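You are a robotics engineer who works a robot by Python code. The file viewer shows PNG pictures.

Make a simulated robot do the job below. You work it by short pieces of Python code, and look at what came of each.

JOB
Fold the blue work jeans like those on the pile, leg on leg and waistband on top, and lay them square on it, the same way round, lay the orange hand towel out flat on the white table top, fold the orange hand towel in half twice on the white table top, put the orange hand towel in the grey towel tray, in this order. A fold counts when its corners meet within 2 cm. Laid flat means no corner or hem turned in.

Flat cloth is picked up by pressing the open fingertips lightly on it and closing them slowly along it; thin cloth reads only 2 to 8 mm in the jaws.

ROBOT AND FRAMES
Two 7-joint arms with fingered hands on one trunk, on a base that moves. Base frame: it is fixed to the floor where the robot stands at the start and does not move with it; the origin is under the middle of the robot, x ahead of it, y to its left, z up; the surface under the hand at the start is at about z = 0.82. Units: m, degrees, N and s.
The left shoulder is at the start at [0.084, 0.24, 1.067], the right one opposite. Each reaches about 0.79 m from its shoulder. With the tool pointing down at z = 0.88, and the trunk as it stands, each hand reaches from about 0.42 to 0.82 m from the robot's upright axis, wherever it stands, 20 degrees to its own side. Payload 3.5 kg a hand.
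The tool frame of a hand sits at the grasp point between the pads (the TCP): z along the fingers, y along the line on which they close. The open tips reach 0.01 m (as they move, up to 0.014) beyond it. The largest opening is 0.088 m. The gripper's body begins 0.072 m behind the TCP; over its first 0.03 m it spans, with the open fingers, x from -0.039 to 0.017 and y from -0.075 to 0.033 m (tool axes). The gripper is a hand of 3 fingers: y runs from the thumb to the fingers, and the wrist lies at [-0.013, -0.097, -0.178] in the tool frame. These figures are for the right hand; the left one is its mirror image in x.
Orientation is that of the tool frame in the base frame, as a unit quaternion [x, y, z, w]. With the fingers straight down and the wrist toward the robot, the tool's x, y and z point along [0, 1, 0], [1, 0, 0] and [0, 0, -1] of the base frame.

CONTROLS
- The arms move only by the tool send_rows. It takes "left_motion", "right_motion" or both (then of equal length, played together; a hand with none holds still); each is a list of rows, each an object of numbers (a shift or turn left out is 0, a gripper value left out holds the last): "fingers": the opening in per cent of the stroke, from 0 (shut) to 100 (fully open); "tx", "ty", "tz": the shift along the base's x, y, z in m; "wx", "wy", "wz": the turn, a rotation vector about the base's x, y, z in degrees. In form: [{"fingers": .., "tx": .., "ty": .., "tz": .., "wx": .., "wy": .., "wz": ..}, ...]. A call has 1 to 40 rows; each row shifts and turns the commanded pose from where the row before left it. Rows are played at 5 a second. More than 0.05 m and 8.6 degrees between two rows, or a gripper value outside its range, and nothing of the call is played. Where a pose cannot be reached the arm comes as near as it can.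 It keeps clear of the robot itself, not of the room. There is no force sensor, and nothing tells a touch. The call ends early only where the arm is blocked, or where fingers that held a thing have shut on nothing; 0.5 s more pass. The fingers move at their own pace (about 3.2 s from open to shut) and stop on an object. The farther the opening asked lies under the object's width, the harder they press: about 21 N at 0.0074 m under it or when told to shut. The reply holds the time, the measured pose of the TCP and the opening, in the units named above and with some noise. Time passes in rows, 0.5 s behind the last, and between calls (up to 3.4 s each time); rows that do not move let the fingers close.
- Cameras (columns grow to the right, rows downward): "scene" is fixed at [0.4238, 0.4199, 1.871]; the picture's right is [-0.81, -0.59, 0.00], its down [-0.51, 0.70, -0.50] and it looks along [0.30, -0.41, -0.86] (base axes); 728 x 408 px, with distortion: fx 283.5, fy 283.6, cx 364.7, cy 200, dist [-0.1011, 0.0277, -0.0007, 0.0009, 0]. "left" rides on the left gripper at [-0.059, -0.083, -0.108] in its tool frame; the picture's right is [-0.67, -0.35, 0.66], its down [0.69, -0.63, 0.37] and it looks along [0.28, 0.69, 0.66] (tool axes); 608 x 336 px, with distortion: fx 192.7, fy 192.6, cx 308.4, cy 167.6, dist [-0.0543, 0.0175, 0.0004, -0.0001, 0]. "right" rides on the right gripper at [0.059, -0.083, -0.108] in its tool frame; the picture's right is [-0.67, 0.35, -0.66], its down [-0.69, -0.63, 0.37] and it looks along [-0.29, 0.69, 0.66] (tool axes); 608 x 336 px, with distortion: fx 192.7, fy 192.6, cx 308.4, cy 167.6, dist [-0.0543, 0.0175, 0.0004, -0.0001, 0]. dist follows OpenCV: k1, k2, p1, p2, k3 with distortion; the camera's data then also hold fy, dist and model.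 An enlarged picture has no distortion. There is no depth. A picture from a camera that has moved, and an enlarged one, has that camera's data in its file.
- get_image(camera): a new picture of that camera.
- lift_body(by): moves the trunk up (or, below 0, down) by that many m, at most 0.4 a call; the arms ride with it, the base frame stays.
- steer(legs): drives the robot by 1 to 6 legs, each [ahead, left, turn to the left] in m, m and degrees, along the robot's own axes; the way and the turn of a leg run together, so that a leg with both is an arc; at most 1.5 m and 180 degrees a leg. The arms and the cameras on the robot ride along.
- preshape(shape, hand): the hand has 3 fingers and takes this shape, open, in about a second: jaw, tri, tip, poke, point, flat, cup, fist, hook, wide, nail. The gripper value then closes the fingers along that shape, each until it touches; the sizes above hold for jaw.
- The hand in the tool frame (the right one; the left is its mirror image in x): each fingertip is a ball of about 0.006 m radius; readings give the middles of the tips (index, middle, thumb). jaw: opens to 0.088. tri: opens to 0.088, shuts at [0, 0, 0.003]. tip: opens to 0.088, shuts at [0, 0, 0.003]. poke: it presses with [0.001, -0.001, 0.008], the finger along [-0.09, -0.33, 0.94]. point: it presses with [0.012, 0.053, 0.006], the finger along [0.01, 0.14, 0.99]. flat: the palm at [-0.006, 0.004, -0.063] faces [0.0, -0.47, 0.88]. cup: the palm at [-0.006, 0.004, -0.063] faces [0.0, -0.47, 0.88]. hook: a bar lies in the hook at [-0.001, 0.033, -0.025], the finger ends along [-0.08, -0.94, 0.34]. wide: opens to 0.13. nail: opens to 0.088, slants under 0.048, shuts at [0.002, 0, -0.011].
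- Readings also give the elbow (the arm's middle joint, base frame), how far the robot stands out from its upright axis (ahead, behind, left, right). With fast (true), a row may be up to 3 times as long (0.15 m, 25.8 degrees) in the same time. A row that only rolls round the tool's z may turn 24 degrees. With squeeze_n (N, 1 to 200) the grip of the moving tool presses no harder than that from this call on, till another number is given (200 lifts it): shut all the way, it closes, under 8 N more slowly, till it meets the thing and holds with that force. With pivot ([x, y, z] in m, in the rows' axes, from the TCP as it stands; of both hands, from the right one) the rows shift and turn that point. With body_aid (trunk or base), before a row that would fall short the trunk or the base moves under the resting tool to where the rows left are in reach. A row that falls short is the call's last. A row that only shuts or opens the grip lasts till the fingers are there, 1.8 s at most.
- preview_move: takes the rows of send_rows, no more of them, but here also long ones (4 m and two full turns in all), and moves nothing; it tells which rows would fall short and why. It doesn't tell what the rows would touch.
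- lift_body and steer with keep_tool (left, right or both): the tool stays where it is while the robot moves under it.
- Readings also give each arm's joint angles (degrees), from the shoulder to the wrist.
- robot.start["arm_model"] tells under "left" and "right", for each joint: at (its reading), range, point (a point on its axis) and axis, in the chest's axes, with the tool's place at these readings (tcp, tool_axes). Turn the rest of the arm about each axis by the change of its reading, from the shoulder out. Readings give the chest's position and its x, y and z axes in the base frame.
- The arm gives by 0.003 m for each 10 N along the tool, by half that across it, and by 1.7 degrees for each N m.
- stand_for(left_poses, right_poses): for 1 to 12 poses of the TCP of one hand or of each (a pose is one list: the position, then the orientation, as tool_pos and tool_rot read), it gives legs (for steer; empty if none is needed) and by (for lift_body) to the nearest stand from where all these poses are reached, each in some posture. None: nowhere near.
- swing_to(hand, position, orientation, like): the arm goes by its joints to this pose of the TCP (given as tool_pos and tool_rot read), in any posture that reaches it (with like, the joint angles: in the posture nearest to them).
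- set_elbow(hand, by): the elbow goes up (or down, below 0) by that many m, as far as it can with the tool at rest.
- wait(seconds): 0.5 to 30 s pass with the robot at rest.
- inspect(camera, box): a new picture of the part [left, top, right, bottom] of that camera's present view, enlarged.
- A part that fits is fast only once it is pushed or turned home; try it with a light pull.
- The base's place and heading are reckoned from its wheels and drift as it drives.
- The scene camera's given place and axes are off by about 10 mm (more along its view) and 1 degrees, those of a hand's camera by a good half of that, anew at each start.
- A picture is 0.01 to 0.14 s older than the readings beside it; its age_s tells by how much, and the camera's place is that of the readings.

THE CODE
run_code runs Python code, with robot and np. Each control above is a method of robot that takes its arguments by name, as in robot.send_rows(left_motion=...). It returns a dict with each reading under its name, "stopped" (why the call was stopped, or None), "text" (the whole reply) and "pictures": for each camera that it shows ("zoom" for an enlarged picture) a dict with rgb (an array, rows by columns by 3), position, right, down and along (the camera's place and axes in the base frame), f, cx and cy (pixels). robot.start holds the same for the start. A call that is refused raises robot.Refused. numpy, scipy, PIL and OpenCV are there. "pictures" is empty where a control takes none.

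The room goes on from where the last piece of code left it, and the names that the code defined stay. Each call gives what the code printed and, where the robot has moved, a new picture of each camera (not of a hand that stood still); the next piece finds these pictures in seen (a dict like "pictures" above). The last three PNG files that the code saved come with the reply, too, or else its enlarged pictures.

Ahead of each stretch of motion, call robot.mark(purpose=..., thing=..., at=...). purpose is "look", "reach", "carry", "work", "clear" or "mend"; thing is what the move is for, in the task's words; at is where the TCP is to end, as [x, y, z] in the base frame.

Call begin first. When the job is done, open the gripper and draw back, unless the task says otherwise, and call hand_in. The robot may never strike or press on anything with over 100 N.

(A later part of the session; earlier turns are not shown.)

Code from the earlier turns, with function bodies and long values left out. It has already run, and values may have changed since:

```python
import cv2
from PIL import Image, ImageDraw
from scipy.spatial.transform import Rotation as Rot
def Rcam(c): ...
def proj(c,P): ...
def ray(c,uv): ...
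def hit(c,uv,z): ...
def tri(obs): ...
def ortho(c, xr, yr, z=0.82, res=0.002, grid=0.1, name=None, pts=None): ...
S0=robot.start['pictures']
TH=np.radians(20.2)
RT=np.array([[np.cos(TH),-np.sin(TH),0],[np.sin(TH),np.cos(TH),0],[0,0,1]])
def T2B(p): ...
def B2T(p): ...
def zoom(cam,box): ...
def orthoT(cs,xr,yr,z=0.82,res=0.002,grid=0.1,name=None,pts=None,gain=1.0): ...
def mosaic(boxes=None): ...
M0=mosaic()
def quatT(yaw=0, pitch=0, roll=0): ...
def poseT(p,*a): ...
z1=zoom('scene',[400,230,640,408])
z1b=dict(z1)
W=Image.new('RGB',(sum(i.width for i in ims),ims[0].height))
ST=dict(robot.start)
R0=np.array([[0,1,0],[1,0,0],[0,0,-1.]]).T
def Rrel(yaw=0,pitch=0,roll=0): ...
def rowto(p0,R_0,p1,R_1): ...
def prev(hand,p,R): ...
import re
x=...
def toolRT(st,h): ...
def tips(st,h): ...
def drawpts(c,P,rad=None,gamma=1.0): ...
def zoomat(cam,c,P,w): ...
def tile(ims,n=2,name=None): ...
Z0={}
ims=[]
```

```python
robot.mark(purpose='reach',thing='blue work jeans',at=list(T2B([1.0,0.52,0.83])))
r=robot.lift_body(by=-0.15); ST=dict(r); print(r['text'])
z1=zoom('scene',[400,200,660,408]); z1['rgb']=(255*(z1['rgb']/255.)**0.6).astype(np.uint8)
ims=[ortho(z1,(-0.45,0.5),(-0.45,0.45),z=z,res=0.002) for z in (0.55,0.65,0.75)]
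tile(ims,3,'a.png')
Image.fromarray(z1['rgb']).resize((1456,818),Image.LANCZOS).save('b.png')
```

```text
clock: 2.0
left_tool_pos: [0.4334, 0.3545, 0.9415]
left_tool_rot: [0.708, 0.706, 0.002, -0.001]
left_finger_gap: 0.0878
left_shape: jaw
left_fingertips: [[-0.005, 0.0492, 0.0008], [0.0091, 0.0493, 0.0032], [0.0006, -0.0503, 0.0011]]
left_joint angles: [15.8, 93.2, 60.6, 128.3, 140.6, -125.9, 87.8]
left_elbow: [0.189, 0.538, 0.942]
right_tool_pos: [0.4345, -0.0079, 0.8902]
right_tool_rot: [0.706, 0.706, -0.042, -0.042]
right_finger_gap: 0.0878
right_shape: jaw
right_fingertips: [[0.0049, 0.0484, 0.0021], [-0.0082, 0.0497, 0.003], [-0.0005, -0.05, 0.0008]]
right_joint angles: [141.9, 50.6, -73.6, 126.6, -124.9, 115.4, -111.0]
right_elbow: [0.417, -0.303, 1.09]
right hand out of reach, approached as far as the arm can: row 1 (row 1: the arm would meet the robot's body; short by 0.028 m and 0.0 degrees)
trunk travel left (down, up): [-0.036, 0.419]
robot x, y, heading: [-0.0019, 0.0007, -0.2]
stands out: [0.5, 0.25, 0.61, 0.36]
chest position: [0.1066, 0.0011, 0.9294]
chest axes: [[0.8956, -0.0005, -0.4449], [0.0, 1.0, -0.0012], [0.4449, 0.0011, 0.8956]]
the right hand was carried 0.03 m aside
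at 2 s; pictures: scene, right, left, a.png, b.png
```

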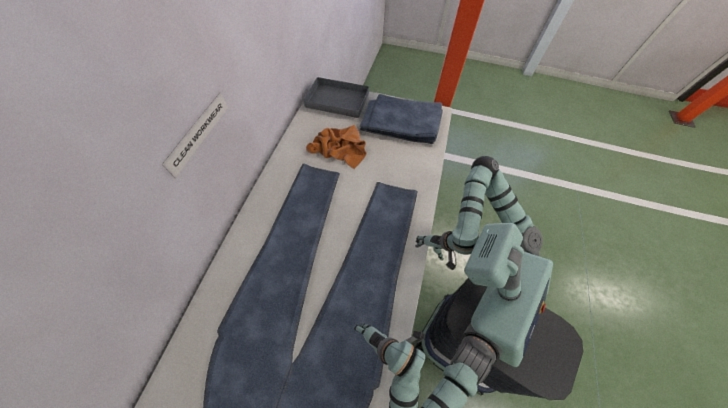

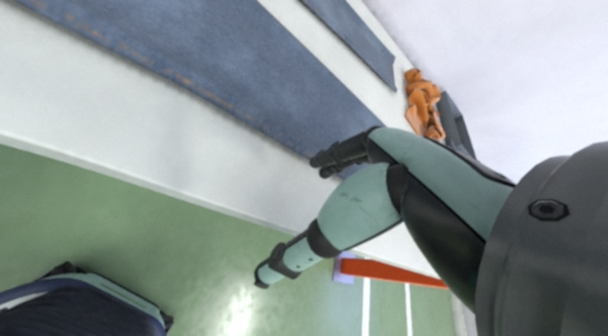

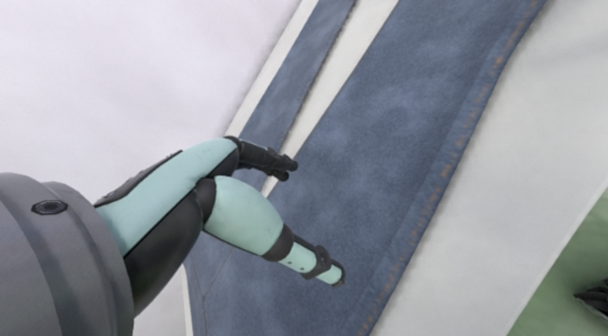

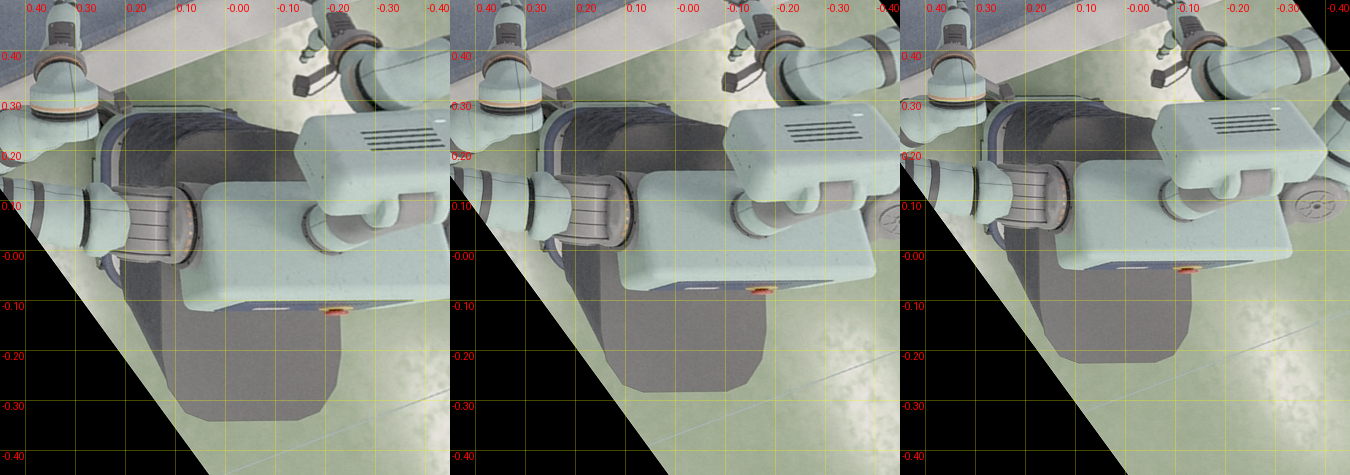

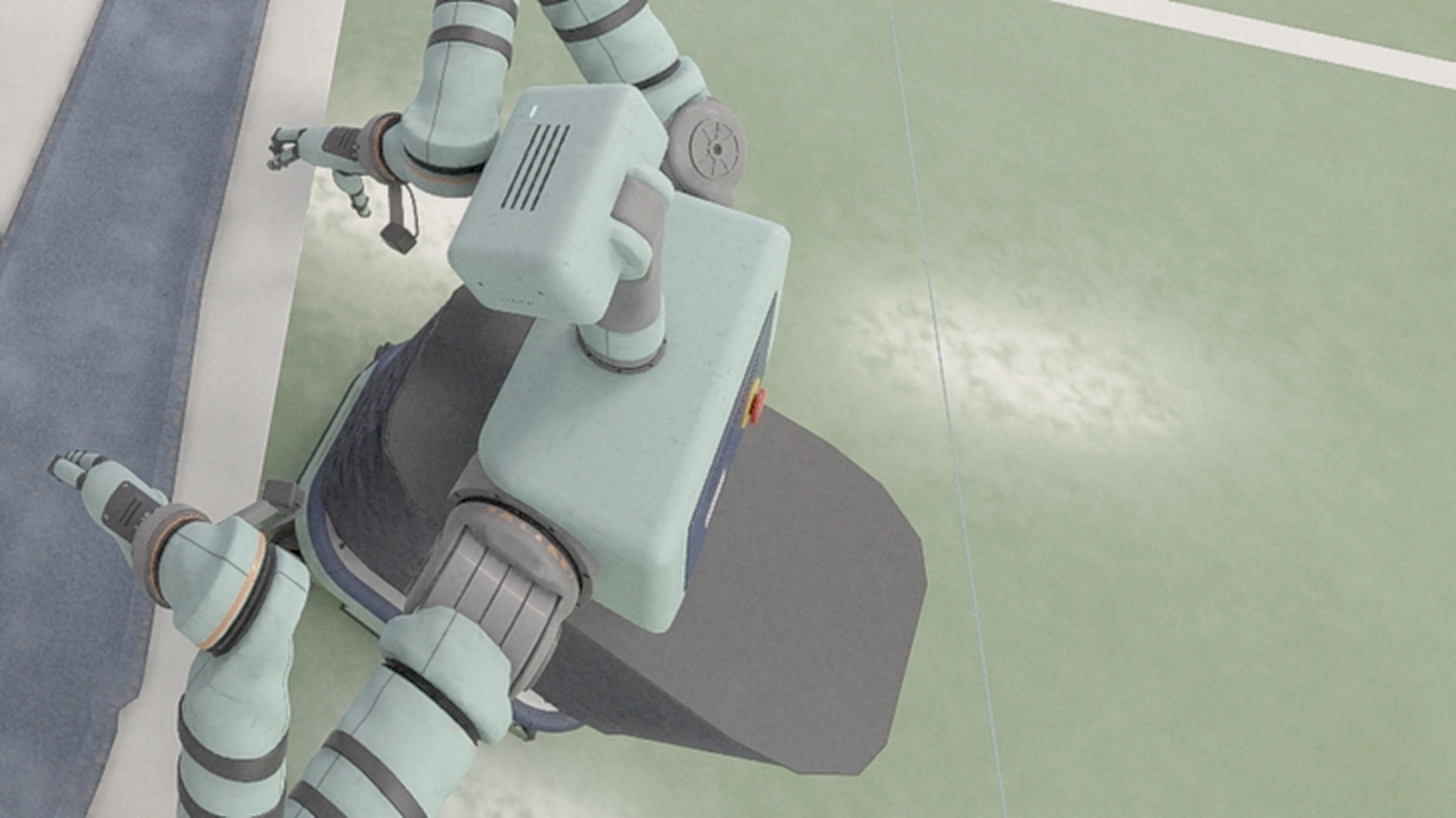

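```python
S1=dict(seen)
Z1={'left':zoom('left',[300,0,608,336]),'right':zoom('right',[150,0,460,200])}
def prevpath(hand,poses,st=None):
    st=st or ST
    p,R=toolRT(st,hand); rows=[]
    for q,Q in poses:
        rows.append(rowto(p,R,q,Q)); p,R=np.array(q),Q
    try: return robot.preview_move(**{hand+'_motion':rows})['text'].split('\n')[0]
    except robot.Refused as e: return 'REF '+str(e)
for Xb,Yb in [(0.2,0.04),(0.22,0.04)]:
  for yaw in (0,15):
    L=[([1.01-Xb,0.47-Yb,0.9],Rrel(yaw)),([1.01-Xb,0.47-Yb,0.83],Rrel(yaw)),([0.9-Xb,0.47-Yb,0.97],Rrel(yaw,15)),([0.77-Xb,0.47-Yb,1.04],Rrel(yaw,25)),([0.65-Xb,0.47-Yb,0.97],Rrel(yaw,30)),([0.53-Xb,0.47-Yb,0.85],Rrel(yaw,30))]
    Rr=[([1.03-Xb,-0.39-Yb,0.9],Rrel(-yaw)),([1.03-Xb,-0.39-Yb,0.83],Rrel(-yaw)),([0.9-Xb,-0.39-Yb,0.97],Rrel(-yaw,15)),([0.77-Xb,-0.39-Yb,1.04],Rrel(-yaw,25)),([0.65-Xb,-0.39-Yb,0.97],Rrel(-yaw,30)),([0.51-Xb,-0.39-Yb,0.85],Rrel(-yaw,30))]
    print(Xb,yaw,'L',prevpath('left',L)); print(Xb,yaw,'R',prevpath('right',Rr))
```

```text
0.2 0 L left hand would fall short: row 1, 2, 6 (row 1: the arm is stretched; short by 0.014 m and 0.0 degrees; the last pose is in reach with the trunk moved by 0.1 m; with body_aid the robot looks for a place from which the rows are in reach)
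0.2 0 R right hand would fall short: row 1, 2, 3, 4, 5, 6 (row 1: joint 7 at its end (1 is at the shoulder); short by 0.145 m and 2.0 degrees; the last pose is in reach with the trunk moved by 0.1 m; with body_aid the robot looks for a place from which the rows are in reach)
0.2 15 L left hand would fall short: row 1, 6 (row 1: the arm is stretched; short by 0.005 m and 0.0 degrees; the last pose is in reach with the trunk moved by 0.15 m; with body_aid the robot looks for a place from which the rows are in reach)
0.2 15 R right hand would fall short: row 1, 2, 3, 6 (row 1: joint 7 at its end (1 is at the shoulder); short by 0.074 m and 1.0 degrees; the last pose is in reach with the trunk moved by 0.15 m; with body_aid the robot looks for a place from which the rows are in reach)
0.22 0 L left hand would fall short: row 6 (row 6: joint 4 at its end (1 is at the shoulder); short by 0.094 m and 0.0 degrees; the last pose is in reach with the trunk moved by 0.1 m; with body_aid the robot looks for a place from which the rows are in reach)
0.22 0 R right hand would fall short: row 1, 2, 3, 4, 5, 6 (row 1: joint 7 at its end (1 is at the shoulder); short by 0.13 m and 1.0 degrees; the last pose is in reach with the trunk moved by 0.1 m; with body_aid the robot looks for a place from which the rows are in reach)
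0.22 15 L left hand would fall short: row 6 (row 6: joint 4 at its end (1 is at the shoulder); short by 0.147 m and 0.0 degrees; the last pose is in reach with the trunk moved by 0.15 m; with body_aid the robot looks for a place from which the rows are in reach)
0.22 15 R right hand would fall short: row 1, 2, 5, 6 (row 1: joint 7 at its end (1 is at the shoulder); short by 0.059 m and 1.0 degrees; the last pose is in reach with the trunk moved by 0.15 m; with body_aid the robot looks for a place from which the rows are in reach)
at 2 s; pictures: scene, 055_zoom.png, 056_zoom.png
```

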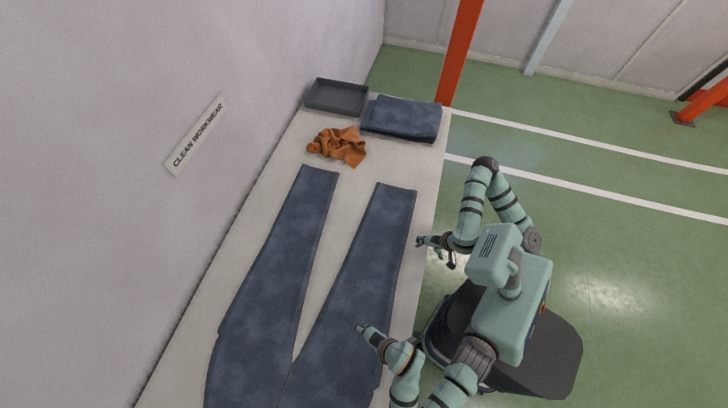

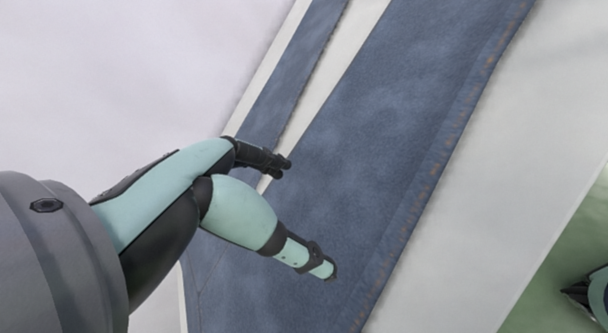

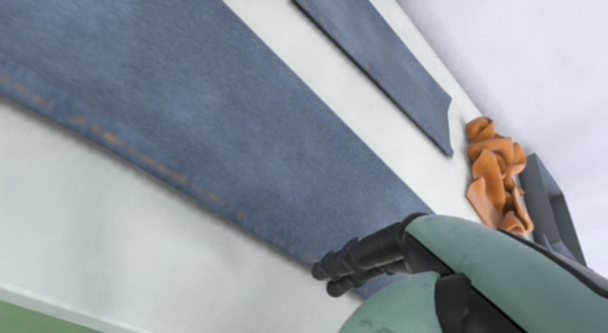

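```python
from scipy.optimize import least_squares
AM=robot.start['arm_model']
def rotm(a,t):
    a=np.asarray(a,float);a=a/np.linalg.norm(a);K=np.array([[0,-a[2],a[1]],[a[2],0,-a[0]],[-a[1],a[0],0]])
    return np.eye(3)+np.sin(t)*K+(1-np.cos(t))*K@K
def chest(st): return np.array(st['chest position']),np.array(st['chest axes']).T
def fk(h,q,ch,full=False):
    m=AM[h];R=np.eye(3);t=np.zeros(3);pts=[];axs=[]
    for i in range(7):
        p=np.array(m['point'][i]);a=np.array(m['axis'][i])
        pts.append(R@p+t);axs.append(R@a)
        Ri=rotm(a,np.radians(q[i]-m['at'][i]));t=t+R@(p-Ri@p);R=R@Ri
    P=ch[0]+ch[1]@(R@np.array(m['tcp'])+t);Rt=ch[1]@R@np.array(m['tool_axes']).T
    if full: return P,Rt,ch[0]+np.array(pts)@ch[1].T,np.array(axs)@ch[1].T
    return P,Rt
for h in ('left','right'):
    P,Rt,pts,_=fk(h,ST[h+'_joint angles'],chest(ST),True);print(P.round(4),ST[h+'_tool_pos'],Rot.from_matrix(Rt).as_quat().round(3));print(pts.round(3))
def ik(h,p,R,q0,ch,it=60,mid=0.0):
    q=np.array(q0,float);rg=np.array(AM[h]['range'])
    for k in range(it):
        P,Rt,pts,axs=fk(h,q,ch,True)
        e=np.r_[p-P,0.25*Rot.from_matrix(R@Rt.T).as_rotvec()]
        if np.linalg.norm(e)<2e-4 and (mid==0 or k>10): break
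        J=np.vstack([np.cross(axs,P-pts).T,0.25*axs.T])
        free=np.ones(7,bool)
        for _ in range(3):
            Jf=J*free; Ji=Jf.T@np.linalg.inv(Jf@Jf.T+1e-4*np.eye(6)); dq=Ji@e
            if mid and k<8:
                g=-((q-rg.mean(1))/(rg[:,1]-rg[:,0])*2)**5*mid*free; dq+=g-Ji@(Jf@g)
            dq=np.degrees(dq); s=np.abs(dq).max()
            if s>15: dq*=15/s
            bad=((q+dq<rg[:,0])|(q+dq>rg[:,1]))&free
            if not bad.any(): break
            free&=~bad
        q=np.clip(q+dq,rg[:,0],rg[:,1])
    return q,np.linalg.norm(e)
def iks(h,p,R,ch,n=40,seed=0):
    rs=np.random.RandomState(seed);rg=np.array(AM[h]['range']);out=[]
    for k in range(n):
        q,e=ik(h,np.array(p),R,rg[:,0]+rs.rand(7)*(rg[:,1]-rg[:,0]),ch)
        if e<1e-3: out.append(q)
    return out
ch=chest(ST)
for h,p,R in [('right',[0.81,-0.43,0.83],Rrel(-15)),('left',[0.79,0.43,0.83],Rrel(15))]:
    so=iks(h,p,R,ch,60); so.sort(key=lambda q:(np.sign(q[5]),q[2]))
    print(h)
    for q in so[::2]: print(q.round(0),fk(h,q,ch,True)[2][3].round(2))
```

```text
[0.4303 0.3527 0.945 ] [0.4334, 0.3545, 0.9415] [ 0.708  0.706  0.004 -0.   ]
[[0.14  0.173 0.914]
 [0.145 0.24  0.912]
 [0.153 0.33  0.915]
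 [0.19  0.537 0.943]
 [0.245 0.496 1.01 ]
 [0.332 0.364 1.122]
 [0.366 0.365 1.079]]
[ 0.4314 -0.0097  0.8931] [0.4345, -0.0079, 0.8902] [ 0.706  0.706 -0.041 -0.041]
[[ 0.139 -0.173  0.914]
 [ 0.165 -0.23   0.939]
 [ 0.239 -0.26   0.982]
 [ 0.417 -0.303  1.091]
 [ 0.413 -0.207  1.098]
 [ 0.356 -0.023  1.081]
 [ 0.384 -0.022  1.034]]
right
[ 129.   56. -136.   30.  153.  -56.   22.] [ 0.43 -0.35  1.01]
[113.  59. -72.  31. 102. -73.  34.] [ 0.43 -0.37  0.97]
[106.  55. -42.  30.  81. -81.  34.] [ 0.44 -0.37  0.95]
[105.  54. -34.  30.  76. -83.  34.] [ 0.44 -0.37  0.94]
[102.  45.   2.  30.  46. -90.  28.] [ 0.45 -0.34  0.92]
[104.  38.  28.  30.  21. -91.  21.] [ 0.46 -0.32  0.92]
[110.  32.  60.  31. -12. -87.  10.] [ 0.46 -0.3   0.93]
[117.  30.  88.  31. -42. -79.   2.] [ 0.46 -0.28  0.96]
[129.  35. 135.  30. -97. -62.  -4.] [ 0.46 -0.29  1.  ]
[102.  43.  11.  30. 164.  91. 152.] [ 0.45 -0.34  0.92]
[106.  35.  41.  30. 135.  90. 144.] [ 0.46 -0.31  0.92]
[109.  33.  55.  31. 122.  88. 141.] [ 0.46 -0.3   0.93]
[119.  30.  94.  31.  88.  77. 137.] [ 0.46 -0.28  0.96]
[129.  34. 133.  31.  51.  62. 142.] [ 0.46 -0.29  1.  ]
[131.  37. 145.  30.  39.  59. 145.] [ 0.45 -0.29  1.01]
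left
[ 135.   63. -133.   46.  139.  -52.   30.] [0.41 0.38 1.04]
[113.  68. -78.  46. 104. -72.  42.] [0.41 0.41 0.98]
[ 99.  61. -38.  46.  82. -87.  43.] [0.42 0.4  0.93]
[ 94.  50.  -6.  45.  61. -98.  38.] [0.43 0.38 0.89]
[  97.   37.   28.   45.   30. -103.   26.] [0.45 0.32 0.88]
[107.  26.  62.  46.  -8. -95.   8.] [0.47 0.27 0.91]
[107.  26.  63.  46.  -9. -95.   7.] [0.47 0.27 0.91]
[123.  24. 103.  46. -54. -76. -10.] [0.47 0.24 0.97]
[  97.   58.  -29.   46. -157.   90.  169.] [0.42 0.4  0.92]
[ 96.  37.  25.  45. 148. 103. 143.] [0.45 0.33 0.88]
[100.  31.  42.  46. 132. 101. 136.] [0.46 0.3  0.89]
[117.  23.  88.  46.  95.  84. 127.] [0.47 0.25 0.95]
[132.  27. 124.  46.  65.  64. 130.] [0.46 0.25 1.01]
[135.  31. 135.  46.  54.  57. 134.] [0.45 0.26 1.03]
at 2 s; pictures: none, as the robot has not moved
```

```python
OFF={h:np.array(ST[h+'_tool_pos'])-fk(h,ST[h+'_joint angles'],ch)[0] for h in ('left','right')}
print(OFF)
for lat in (0.40,0.45):
  for yaw,pit in ((15,0),(25,0),(25,5),(25,10)):
    x=0.78;q=np.array([113,59,-72,31,102,-73,34.])
    while True:
        q2,e=ik('right',np.array([x+0.004,-lat,0.833])-OFF['right'],Rrel(-yaw,pit),q,ch)
        if e>1e-3: break
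        q=q2;x+=0.004
    print(lat,yaw,pit,round(x,3),q.round(0))
HANDPTS=np.array([[0,0.055,0.008],[0,-0.055,0.008],[0.059,-0.083,-0.108],[0.075,-0.095,-0.12],[-0.039,-0.075,-0.08],[0.017,-0.075,-0.08],[-0.039,0.033,-0.08],[0.017,0.033,-0.08]])
def handpts(h,P,R):
    H=HANDPTS.copy()
    if h=='left': H[:,0]*=-1
    return P+H@R.T
q0=np.array(ST['right_joint angles'])
for tgt,seed in [(([0.74,-0.41,0.97],Rrel(-25,5)),[125,65,-90,60,110,-80,40]),(([0.74,-0.41,0.97],Rrel(-25,5)),[125,25,110,60,-60,-80,-10])]:
    q1,e=ik('right',np.array(tgt[0]),tgt[1],seed,ch);print(q1.round(0),e)
    for s in np.linspace(0,1,11):
        P,R,pts,_=fk('right',q0+(q1-q0)*s,ch,True);print(round(s,1),P.round(2),'minz',handpts('right',P,R)[:,2].min().round(3),'elbow',pts[3].round(2))
```

```text
{'left': array([ 0.00314854,  0.00175926, -0.0035257 ]), 'right': array([ 0.00305635,  0.00178395, -0.00291164])}
0.4 15 0 0.828 [116.  51. -72.  21. 102. -73.  32.]
0.4 25 0 0.828 [117.  51. -75.  22.  98. -75.  46.]
0.4 25 5 0.848 [117.  45. -75.  11.  95. -67.  39.]
0.4 25 10 0.86 [115.  49. -76.  23.  88. -63.  47.]
0.45 15 0 0.812 [114.  56. -70.  19. 104. -73.  25.]
0.45 25 0 0.816 [116.  51. -73.  14. 100. -73.  35.]
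0.45 25 5 0.832 [115.  53. -74.  18.  96. -67.  38.]
0.45 25 10 0.848 [114.  52. -74.  19.  91. -60.  38.]
[136.  77. -93.  64. 106. -87.  68.] 0.00016249269489392775
0.0 [ 0.43 -0.01  0.89] minz 0.879 elbow [ 0.42 -0.3   1.09]
0.1 [0.42 0.03 0.9 ] minz 0.869 elbow [ 0.41 -0.32  1.09]
0.2 [0.42 0.07 0.94] minz 0.893 elbow [ 0.41 -0.33  1.09]
0.3 [0.45 0.11 1.01] minz 0.955 elbow [ 0.41 -0.34  1.08]
0.4 [0.53 0.11 1.09] minz 1.029 elbow [ 0.4  -0.36  1.08]
0.5 [0.63 0.05 1.15] minz 1.08 elbow [ 0.4  -0.37  1.08]
0.6 [ 0.73 -0.04  1.17] minz 1.072 elbow [ 0.39 -0.38  1.07]
0.7 [ 0.8  -0.16  1.15] minz 1.052 elbow [ 0.39 -0.39  1.07]
0.8 [ 0.81 -0.28  1.09] minz 1.052 elbow [ 0.38 -0.4   1.06]
0.9 [ 0.79 -0.36  1.02] minz 0.994 elbow [ 0.37 -0.42  1.06]
1.0 [ 0.74 -0.41  0.97] minz 0.957 elbow [ 0.36 -0.43  1.06]
[140.  15. 100.  64. -65. -80.  -4.] 7.075323298303708e-05
0.0 [ 0.43 -0.01  0.89] minz 0.879 elbow [ 0.42 -0.3   1.09]
0.1 [0.39 0.09 1.01] minz 1.001 elbow [ 0.42 -0.29  1.1 ]
0.2 [0.31 0.14 1.16] minz 1.148 elbow [ 0.42 -0.27  1.1 ]
0.3 [0.22 0.09 1.32] minz 1.267 elbow [ 0.42 -0.26  1.1 ]
0.4 [ 0.17 -0.04  1.45] minz 1.356 elbow [ 0.42 -0.25  1.1 ]
0.5 [ 0.18 -0.24  1.52] minz 1.408 elbow [ 0.42 -0.24  1.1 ]
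0.6 [ 0.26 -0.43  1.51] minz 1.378 elbow [ 0.43 -0.23  1.09]
0.7 [ 0.4  -0.57  1.41] minz 1.303 elbow [ 0.43 -0.22  1.09]
0.8 [ 0.55 -0.6   1.27] minz 1.219 elbow [ 0.43 -0.21  1.08]
0.9 [ 0.68 -0.54  1.11] minz 1.072 elbow [ 0.44 -0.2   1.07]
1.0 [ 0.74 -0.41  0.97] minz 0.957 elbow [ 0.44 -0.18  1.05]
at 2 s; pictures: none, as the robot has not moved
```

```python
def basepose(st):
    b=st['robot x, y, heading']; return np.array([b[0],b[1],0]),b[2]
def baseT(st):
    p,h=basepose(st); q=B2T(p); return q[:2].round(4),round(h-np.degrees(TH),2)
def leg_to(X,Y,head=0.0):
    p,h=basepose(ST); d=T2B([X,Y,0])-p
    d=Rot.from_euler('z',-h,degrees=True).apply(d)[:2]
    dth=np.degrees(TH)+head-h; t=np.radians(dth)
    if abs(t)>1e-4:
        V=np.array([[np.sin(t)/t,-(1-np.cos(t))/t],[(1-np.cos(t))/t,np.sin(t)/t]]); d=np.linalg.solve(V,d)
    return [float(d[0]),float(d[1]),float(dth)]
def upd(r):
    global ST
    ST={**ST,**r}
    if r.get('stopped'): print('STOPPED',r['stopped'])
    known=set(robot.start.keys())
    for k,v in r.items():
        if k not in known: print('NOTE',k,v)
    return r
def eul(R):
    M=RT.T@R@R0.T
    a=Rot.from_matrix(M).as_euler('ZXY',degrees=True); return np.array([a[0],-a[2],a[1]]).round(1)
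def show():
    print('t',ST['clock'],'base',baseT(ST),'chest z',ST['chest position'][2])
    for h in ('left','right'):
        p,R=toolRT(ST,h)
        print(h,B2T(p).round(4),'ypr',eul(R),'gap',ST[h+'_finger_gap'],'q',np.round(ST[h+'_joint angles']).astype(int).tolist(),'elb',B2T(ST[h+'_elbow']).round(2),'\n    tips',ST[h+'_fingertips'])
leg=leg_to(0.193,0.025);print(leg)
robot.mark(purpose='reach',thing='blue work jeans',at=list(T2B([1.0,0.47,0.83])))
r=upd(robot.steer(legs=[leg]));show();print(r['text'])
```

```text
[0.18826506876364427, 0.0580691877254302, 20.4]
t 4.2 base (array([0.1958, 0.0248]), np.float64(-0.4)) chest z 0.9291
left [0.6335 0.3725 0.9395] ypr [-0.6  0.2 -0.1] gap 0.0878 q [16, 93, 60, 128, 140, -125, 88] elb [0.39 0.56 0.94] 
    tips [[-0.005, 0.0492, 0.0008], [0.0091, 0.0493, 0.0032], [0.0006, -0.0503, 0.0011]]
right [0.6305 0.0107 0.8883] ypr [-0.5 -7.  -0. ] gap 0.0878 q [142, 50, -74, 127, -125, 115, -111] elb [ 0.61 -0.28  1.09] 
    tips [[0.0049, 0.0484, 0.0021], [-0.0082, 0.0497, 0.003], [-0.0005, -0.05, 0.0008]]
clock: 4.2
left_tool_pos: [0.4659, 0.5683, 0.9395]
left_tool_rot: [0.576, 0.817, 0.001, 0.002]
left_finger_gap: 0.0878
left_shape: jaw
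left_fingertips: [[-0.005, 0.0492, 0.0008], [0.0091, 0.0493, 0.0032], [0.0006, -0.0503, 0.0011]]
left_joint angles: [15.9, 92.9, 60.3, 128.4, 140.1, -125.4, 87.6]
left_elbow: [0.173, 0.659, 0.94]
right_tool_pos: [0.588, 0.2277, 0.8883]
right_tool_rot: [0.575, 0.816, -0.05, -0.035]
right_finger_gap: 0.0878
right_shape: jaw
right_fingertips: [[0.0049, 0.0484, 0.0021], [-0.0082, 0.0497, 0.003], [-0.0005, -0.05, 0.0008]]
right_joint angles: [141.7, 50.5, -73.6, 126.6, -125.0, 115.3, -111.0]
right_elbow: [0.67, -0.056, 1.089]
trunk travel left (down, up): [-0.036, 0.419]
robot x, y, heading: [0.1752, 0.0909, 19.8]
stands out: [0.5, 0.25, 0.61, 0.36]
chest position: [0.276, 0.126, 0.9291]
chest axes: [[0.8431, 0.3004, -0.446], [-0.3362, 0.9418, -0.0011], [0.4197, 0.1509, 0.8951]]
at 4 s; pictures: scene, right, left
```

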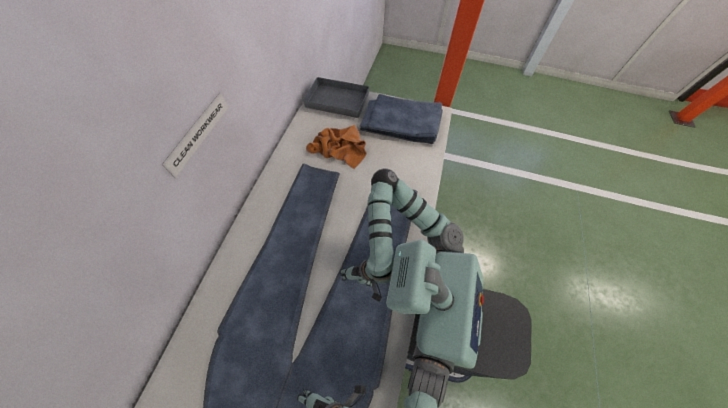

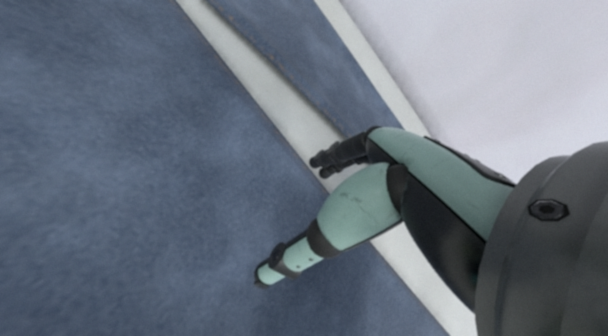

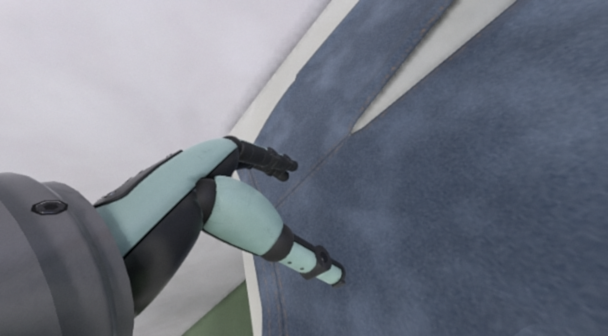

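```python
S2=dict(seen); ST2=dict(ST)
from scipy.interpolate import PchipInterpolator, CubicSpline
from scipy.spatial.transform import RotationSpline, Slerp
def RTool(yaw=0,pitch=0,roll=0): return RT@Rrel(yaw,pitch,roll)
CMD={}; FING={'left':100,'right':100}
def sync(h=None):
    for k in ([h] if h else ['left','right']): CMD[k]=toolRT(ST,k)
sync()
def W(p,ypr=None,f=None,R=None):
    return dict(p=T2B(p),R=R if R is not None else (None if ypr is None else RTool(*ypr)),f=f)
def mkpath(h,wps,smooth=True):
    P=[CMD[h][0]];Rs=[CMD[h][1]];F=[FING[h]]
    for w in wps:
        P.append(w['p']);Rs.append(Rs[-1] if w['R'] is None else w['R']);F.append(F[-1] if w['f'] is None else w['f'])
    return np.array(P),Rs,np.array(F,float)
def plan(L=None,R=None,v=0.035,wv=6.0,n=None,ease=True,lin=False):
    paths={h:mkpath(h,w) for h,w in (('left',L),('right',R)) if w}
    K={len(p[0]) for p in paths.values()};assert len(K)==1;K=K.pop()
    seg=np.full(K-1,1e-3)
    for P,Rs,F in paths.values():
        for i in range(K-1):
            a=np.degrees(Rot.from_matrix(Rs[i+1]@Rs[i].T).magnitude())
            seg[i]=max(seg[i],np.linalg.norm(P[i+1]-P[i])/v,a/wv)
    s=np.r_[0,np.cumsum(seg)]
    N=n or max(1,int(np.ceil(s[-1]))+(2 if ease and s[-1]>2 else 0))
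    while True:
        w=np.ones(N)
        if ease and N>=5: w[0]=w[-1]=0.35;w[1]=w[-2]=0.72
        t=np.cumsum(w)/w.sum()*s[-1]; t[-1]=s[-1]
        out={};ok=True
        for h,(P,Rs,F) in paths.items():
            if lin or K==2: pp=np.stack([np.interp(t,s,P[:,k]) for k in range(3)],1)
            else: pp=T2B(PchipInterpolator(s,B2T(P))(t))
            rr=Slerp(s,Rot.from_matrix(np.array(Rs)))(np.clip(t,0,s[-1])).as_matrix(); ff=np.interp(t,s,F)
            rows=[];p0,R_0=CMD[h]
            for p,Q,f in zip(pp,rr,ff):
                row=rowto(p0,R_0,p,Q);row['fingers']=float(np.clip(f,0,100));rows.append(row);p0,R_0=p,Q
                if np.linalg.norm([row['tx'],row['ty'],row['tz']])>0.0495 or np.linalg.norm([row['wx'],row['wy'],row['wz']])>8.5: ok=False
            out[h]=dict(rows=rows,p=pp,R=rr,f=ff)
        if ok: return out
        N+=1
def check(pl):
    kw={h+'_motion':o['rows'][:40] for h,o in pl.items()}
    t=robot.preview_move(**kw)['text']
    return [l for l in t.split('\n') if 'fingertips' not in l]
def run(pl,pre=True,**kw):
    if pre:
        c=check(pl)
        if any('short' in l for l in c): print('NOT RUN',c); return None
    N=len(next(iter(pl.values()))['rows'])
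    for a in range(0,N,40):
        r=upd(robot.send_rows(**{h+'_motion':o['rows'][a:a+40] for h,o in pl.items()},**kw))
        b=min(N,a+40)-1
        for h,o in pl.items(): CMD[h]=(o['p'][b],o['R'][b]);FING[h]=float(o['f'][b])
        if r.get('stopped') or 'short' in r['text'] or 'out of reach' in r['text']:
            print(r['text']); 
            for h in pl: sync(h)
            return r
    return r
def err():
    for h in ('left','right'): print(h,'meas-cmd mm',(B2T(toolRT(ST,h)[0]-CMD[h][0])*1000).round(1))
def mark(purpose,thing,p): robot.mark(purpose=purpose,thing=thing,at=[float(a) for a in T2B(p)])
ch=chest(ST)
pR=T2B([0.97,-0.39,0.93]);RR=RTool(-25,5)
q1,e=ik('right',pR,RR,[125,65,-90,50,105,-80,50],ch);print(q1.round(0),e)
mark('reach','blue work jeans',[0.97,-0.39,0.93])
r=upd(robot.swing_to(hand='right',position=pR.tolist(),orientation=Rot.from_matrix(RR).as_quat().tolist(),like=q1.tolist()));sync();show()
```

```text
[130.  70. -90.  55. 103. -80.  63.] 5.7543449956620114e-05
t 8.8 base (array([0.1958, 0.0247]), np.float64(-0.4)) chest z 0.9302
left [0.6338 0.372  0.9393] ypr [-0.6  0.2 -0.1] gap 0.0878 q [16, 93, 60, 129, 140, -125, 88] elb [0.39 0.56 0.94] 
    tips [[-0.005, 0.0492, 0.0008], [0.0091, 0.0493, 0.0032], [0.0006, -0.0503, 0.0011]]
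right [ 0.9702 -0.3898  0.9302] ypr [-25.    5.   -0.2] gap 0.088 q [126, 71, -83, 56, 100, -84, 64] elb [ 0.58 -0.39  1.03] 
    tips [[0.0049, 0.0484, 0.0021], [-0.0082, 0.0497, 0.003], [-0.0005, -0.05, 0.0008]]
at 9 s; pictures: scene, right
```

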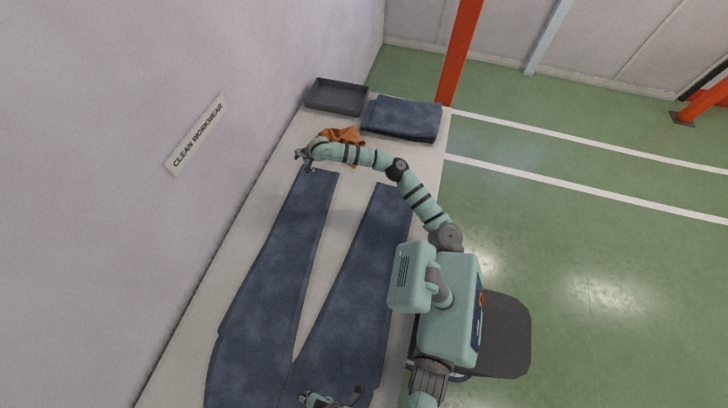

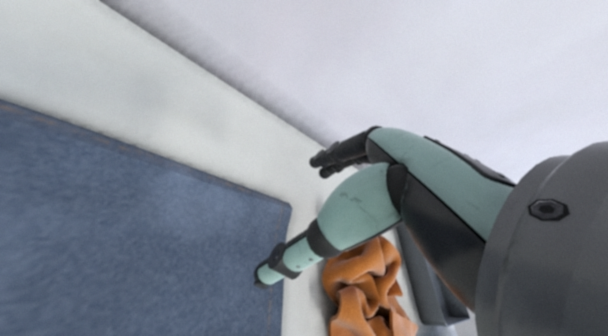

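```python
S3=dict(seen); ST3=dict(ST)
Z3={'right':zoom('right',[150,120,400,336])}
pl=plan(L=[W([0.85,0.44,0.94],(12,3,0),70),W([0.985,0.47,0.885],(20,3,0),52)],R=[W([0.99,-0.40,0.91],(-25,5,0),70),W([1.008,-0.41,0.885],(-25,4,0),52)])
print(check(pl),len(pl['left']['rows']))
mark('reach','blue work jeans',[0.985,0.47,0.885])
run(pl);show();err()
```

```text
['left hand would fall short: row 11, 12, 13 (row 11: joint 2 at its end (1 is at the shoulder); short by 0.006 m and 0.0 degrees; another posture of the arm reaches the last pose; with body_aid the robot looks for a place from which the rows are in reach)'] 13
NOT RUN ['left hand would fall short: row 11, 12, 13 (row 11: joint 2 at its end (1 is at the shoulder); short by 0.006 m and 0.0 degrees; another posture of the arm reaches the last pose; with body_aid the robot looks for a place from which the rows are in reach)']
t 8.8 base (array([0.1958, 0.0247]), np.float64(-0.4)) chest z 0.9302
left [0.6338 0.372  0.9393] ypr [-0.6  0.2 -0.1] gap 0.0878 q [16, 93, 60, 129, 140, -125, 88] elb [0.39 0.56 0.94] 
    tips [[-0.005, 0.0492, 0.0008], [0.0091, 0.0493, 0.0032], [0.0006, -0.0503, 0.0011]]
right [ 0.9702 -0.3898  0.9302] ypr [-25.    5.   -0.2] gap 0.088 q [126, 71, -83, 56, 100, -84, 64] elb [ 0.58 -0.39  1.03] 
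    tips [[0.0049, 0.0484, 0.0021], [-0.0082, 0.0497, 0.003], [-0.0005, -0.05, 0.0008]]
left meas-cmd mm [0. 0. 0.]
right meas-cmd mm [0. 0. 0.]
at 9 s; pictures: scene, 070_zoom.png
```

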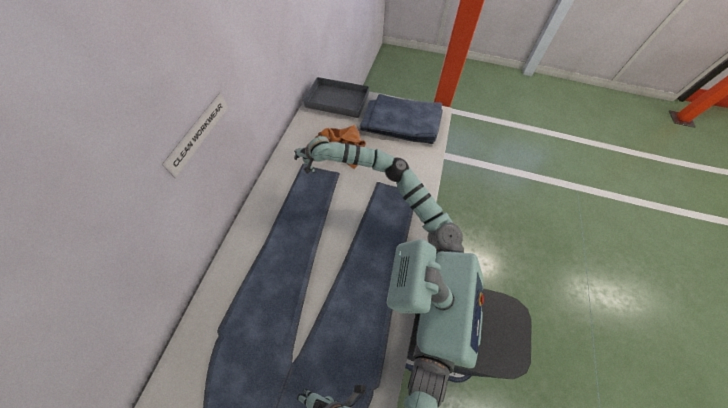

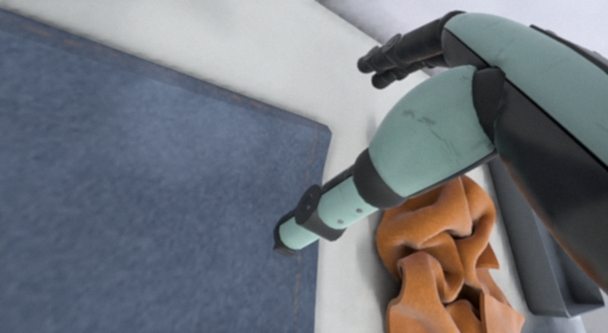

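```python
ch=chest(ST)
def swingcheck(h,p,R,seed):
    q0=np.array(ST[h+'_joint angles']);ch=chest(ST)
    q1,e=ik(h,T2B(p),R,seed,ch);print(q1.round(0),round(e,4))
    for s in np.linspace(0,1,11):
        P,Q,pts,_=fk(h,q0+(q1-q0)*s,ch,True);print(round(s,1),B2T(P).round(2),'minz',handpts(h,P,Q)[:,2].min().round(3),'elbow',B2T(pts[3]).round(2))
    return q1
qL=swingcheck('left',[0.96,0.47,0.93],RTool(20,3),[120,72,-75,56,100,-84,60])
qL2=swingcheck('left',[0.96,0.47,0.93],RTool(20,3),[100,70,-45,56,85,-90,60])
```

```text
[121.  74. -73.  52. 102. -85.  51.] 0.0001
0.0 [0.63 0.37 0.94] minz 0.934 elbow [0.39 0.56 0.94]
0.1 [0.67 0.38 0.94] minz 0.932 elbow [0.41 0.56 0.93]
0.2 [0.7  0.39 0.93] minz 0.924 elbow [0.43 0.55 0.92]
0.3 [0.74 0.39 0.92] minz 0.912 elbow [0.45 0.54 0.91]
0.4 [0.78 0.39 0.91] minz 0.898 elbow [0.48 0.53 0.91]
0.5 [0.82 0.39 0.9 ] minz 0.885 elbow [0.5  0.52 0.92]
0.6 [0.86 0.39 0.89] minz 0.873 elbow [0.53 0.51 0.93]
0.7 [0.89 0.4  0.88] minz 0.867 elbow [0.55 0.49 0.94]
0.8 [0.92 0.41 0.88] minz 0.871 elbow [0.56 0.48 0.96]
0.9 [0.94 0.44 0.9 ] minz 0.889 elbow [0.58 0.46 0.99]
1.0 [0.96 0.47 0.93] minz 0.919 elbow [0.58 0.45 1.01]
[108.  69. -44.  51.  89. -96.  52.] 0.0
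0.0 [0.63 0.37 0.94] minz 0.934 elbow [0.39 0.56 0.94]
0.1 [0.67 0.39 0.95] minz 0.939 elbow [0.41 0.56 0.93]
0.2 [0.7  0.41 0.95] minz 0.939 elbow [0.42 0.55 0.91]
0.3 [0.74 0.42 0.94] minz 0.934 elbow [0.45 0.55 0.91]
0.4 [0.78 0.43 0.93] minz 0.926 elbow [0.47 0.54 0.9 ]
0.5 [0.82 0.44 0.92] minz 0.915 elbow [0.5  0.53 0.9 ]
0.6 [0.86 0.44 0.91] minz 0.904 elbow [0.52 0.51 0.91]
0.7 [0.89 0.45 0.91] minz 0.896 elbow [0.54 0.5  0.92]
0.8 [0.92 0.45 0.9 ] minz 0.895 elbow [0.57 0.48 0.93]
0.9 [0.94 0.46 0.91] minz 0.903 elbow [0.58 0.46 0.95]
1.0 [0.96 0.47 0.93] minz 0.919 elbow [0.6  0.44 0.98]
at 9 s; pictures: none, as the robot has not moved
```

```python
def swing(h,p,R,q):
    r=upd(robot.swing_to(hand=h,position=T2B(p).tolist(),orientation=Rot.from_matrix(R).as_quat().tolist(),like=[float(a) for a in q]));CMD[h]=(T2B(p),R);return r
mark('reach','blue work jeans',[0.96,0.47,0.93])
swing('left',[0.96,0.47,0.93],RTool(20,3),qL);show();err()
Z4={'left':zoom('left',[200,100,500,336])}
```

```text
t 12.7 base (array([0.1958, 0.0247]), np.float64(-0.4)) chest z 0.9289
left [0.9595 0.47   0.9303] ypr [19.7  2.9 -0. ] gap 0.0878 q [119, 75, -69, 53, 101, -87, 52] elb [0.58 0.45 1.01] 
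    tips [[-0.005, 0.0492, 0.0008], [0.0091, 0.0493, 0.0032], [0.0006, -0.0503, 0.0011]]
right [ 0.9703 -0.39    0.9301] ypr [-25.    5.   -0.2] gap 0.088 q [128, 71, -86, 56, 101, -83, 64] elb [ 0.58 -0.39  1.03] 
    tips [[0.0049, 0.0484, 0.0021], [-0.0082, 0.0497, 0.003], [-0.0005, -0.05, 0.0008]]
left meas-cmd mm [-0.5 -0.   0.3]
right meas-cmd mm [ 0.1 -0.3 -0.1]
at 13 s; pictures: scene, left, 075_zoom.png
```

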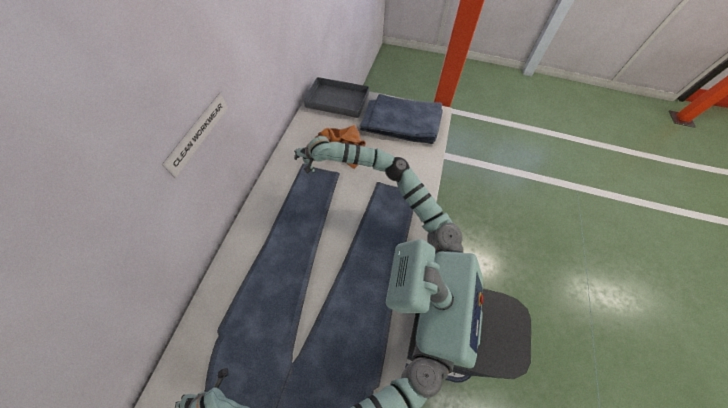

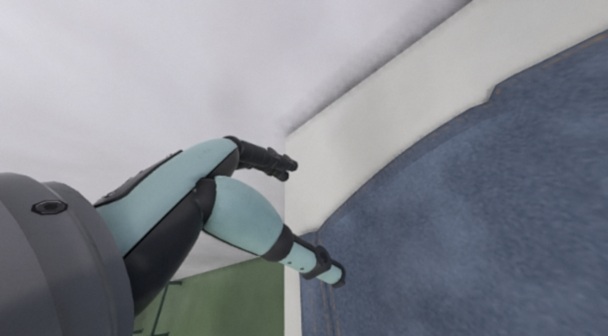

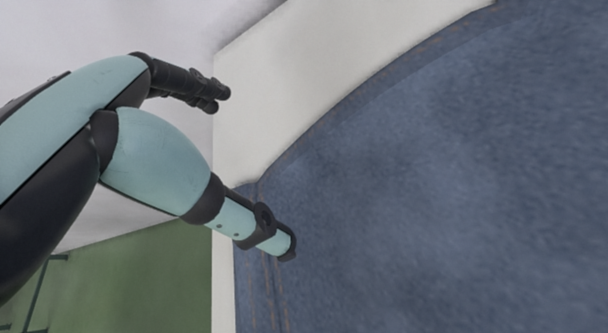

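```python
S4=dict(seen); ST4=dict(ST)
a=orthoT([S4['left']],(0.75,1.25),(0.2,0.7),z=0.825,res=0.001,grid=0.05)
b=orthoT([S3['right'],Z3['right']],(0.75,1.25),(-0.65,-0.15),z=0.825,res=0.001,grid=0.05)
c=orthoT(M0,(0.75,1.25),(0.2,0.7),z=0.825,res=0.001,grid=0.05)
d=orthoT(M0,(0.75,1.25),(-0.65,-0.15),z=0.825,res=0.001,grid=0.05)
tile([a,b,c,d],2,'a.png')
a=orthoT([S2['left']],(0.6,1.25),(0.1,0.7),z=0.825,res=0.001,grid=0.05)
b=orthoT([S1['right'],Z1['right']],(0.6,1.25),(-0.65,-0.05),z=0.825,res=0.001,grid=0.05)
tile([a,b],2,'b.png')
```

```text
at 13 s; pictures: a.png, b.png
```

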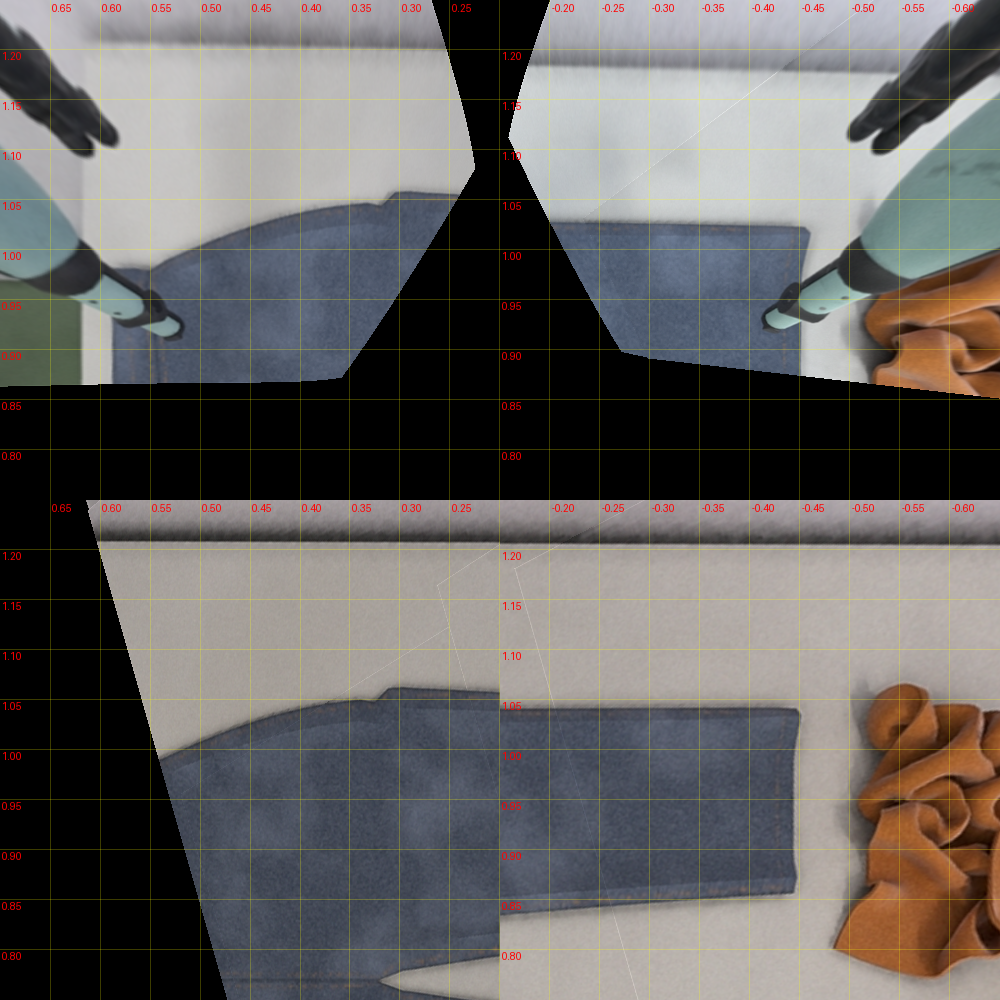

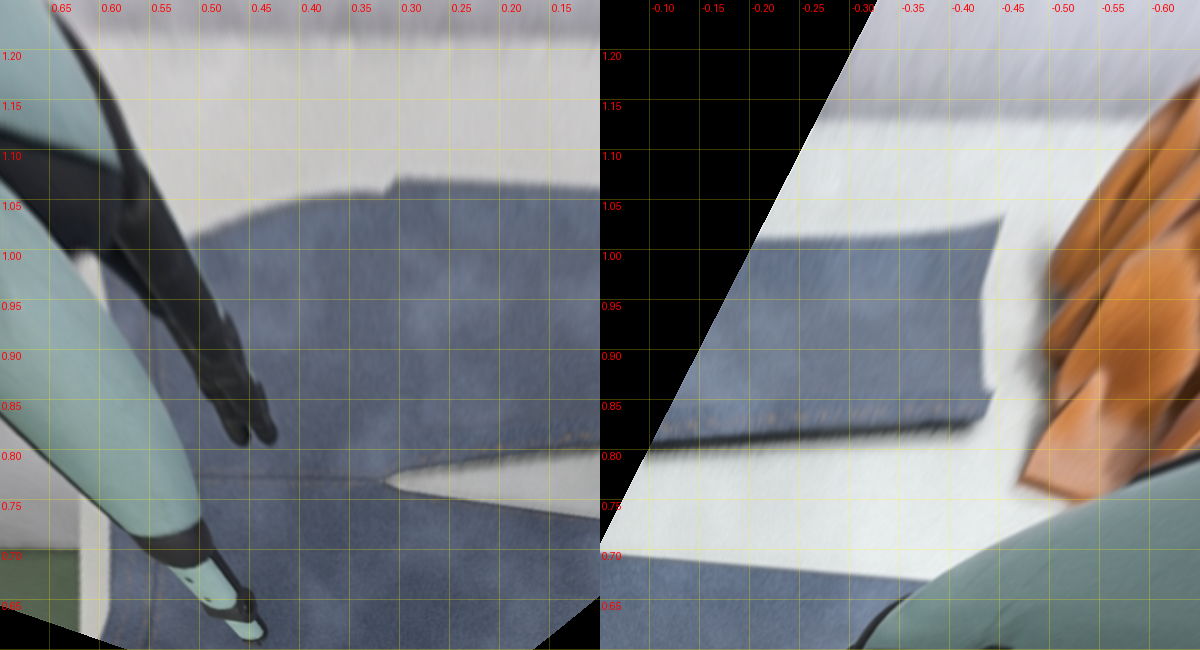

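```python
from scipy.ndimage import map_coordinates, gaussian_filter
def handmask(h,c):
    # hand outline in the plain hand-camera picture (open jaw)
    poly=np.array([(0,165),(95,195),(165,148),(232,128),(305,155),(300,190),(262,185),(292,222),(335,245),(355,275),(340,295),(270,270),(205,240),(165,295),(130,336),(0,336)],float)
    if h=='right': poly[:,0]=607-poly[:,0]; poly[:,1]-=3
    m=np.zeros((336,608),np.uint8);cv2.fillPoly(m,[poly.astype(np.int32)],1)
    return cv2.dilate(m,np.ones((17,17),np.uint8))>0
def edgepts(c,A,B,mask=None,rng=12,n=60,sign=None,thr=4):
    g=gaussian_filter(c['rgb'].astype(float),(0.8,0.8,0)); g=0.5*g[...,0]+0.5*g[...,2]
    H,Wd=g.shape;out=[]
    for s in np.linspace(0,1,n):
        P=np.array(A)*(1-s)+np.array(B)*s
        u=proj(c,T2B(P));u2=proj(c,T2B(P+0.002*(np.array(B)-A)))
        if not np.isfinite(u).all() or not(rng+2<u[0]<Wd-rng-2 and rng+2<u[1]<H-rng-2): continue
        q=(T2B(P)-c['position'])@Rcam(c).T
        if np.hypot(q[0],q[1])/q[2]>1.9: continue
        if mask is not None and mask[int(u[1]),int(u[0])]: continue
        t=(u2-u)/np.linalg.norm(u2-u);nn=np.array([-t[1],t[0]])
        cen=proj(c,T2B(P+0.01*(np.array([0.8,-0.1,P[2]])-P)))
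        if (cen-u)@nn<0: nn=-nn
        d=np.arange(-rng,rng,0.25)
        pr=np.mean([map_coordinates(g,[u[1]+d*nn[1]+k*t[1],u[0]+d*nn[0]+k*t[0]],order=1) for k in (-2,-1,0,1,2)],0)
        gr=np.gradient(gaussian_filter(pr,2),d);i=np.argmax(gr)
        if gr[i]>thr and 2<i<len(d)-3: out.append(u+d[i]*nn)
    return np.array(out).reshape(-1,2)
VIEWS=[('scene',S0['scene'],robot.start,0),('left',S0['left'],robot.start,0),('right',S0['right'],robot.start,0),('left',S1['left'],None,0),('right',S1['right'],None,0),
('left',S2['left'],None,1),('right',S2['right'],None,1),('right',S3['right'],None,1),('left',S4['left'],None,1)]
LINES={'back':([1.205,0.6,0.82],[1.205,-0.75,0.82]),'front':([0.411,0.6,0.82],[0.411,-1.0,0.82]),'left':([0.45,0.63,0.82],[1.0,0.63,0.82])}
ims=[];EP=[]
for h,c,_,ep in VIEWS:
    I=Image.fromarray(c['rgb']);D=ImageDraw.Draw(I)
    for k,(A,B) in LINES.items():
        e=edgepts(c,np.array(A),np.array(B),None if h=='scene' else handmask(h,c),rng=5 if h=='scene' else 11,n=80)
        EP.append((len(ims),k,e))
        for u in e: D.ellipse([u[0]-1,u[1]-1,u[0]+1,u[1]+1],fill=(255,0,0))
    ims.append(I)
tile(ims[1:],2,'a.png');ims[0].save('b.png')
```

```text
at 13 s; pictures: a.png, b.png
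```

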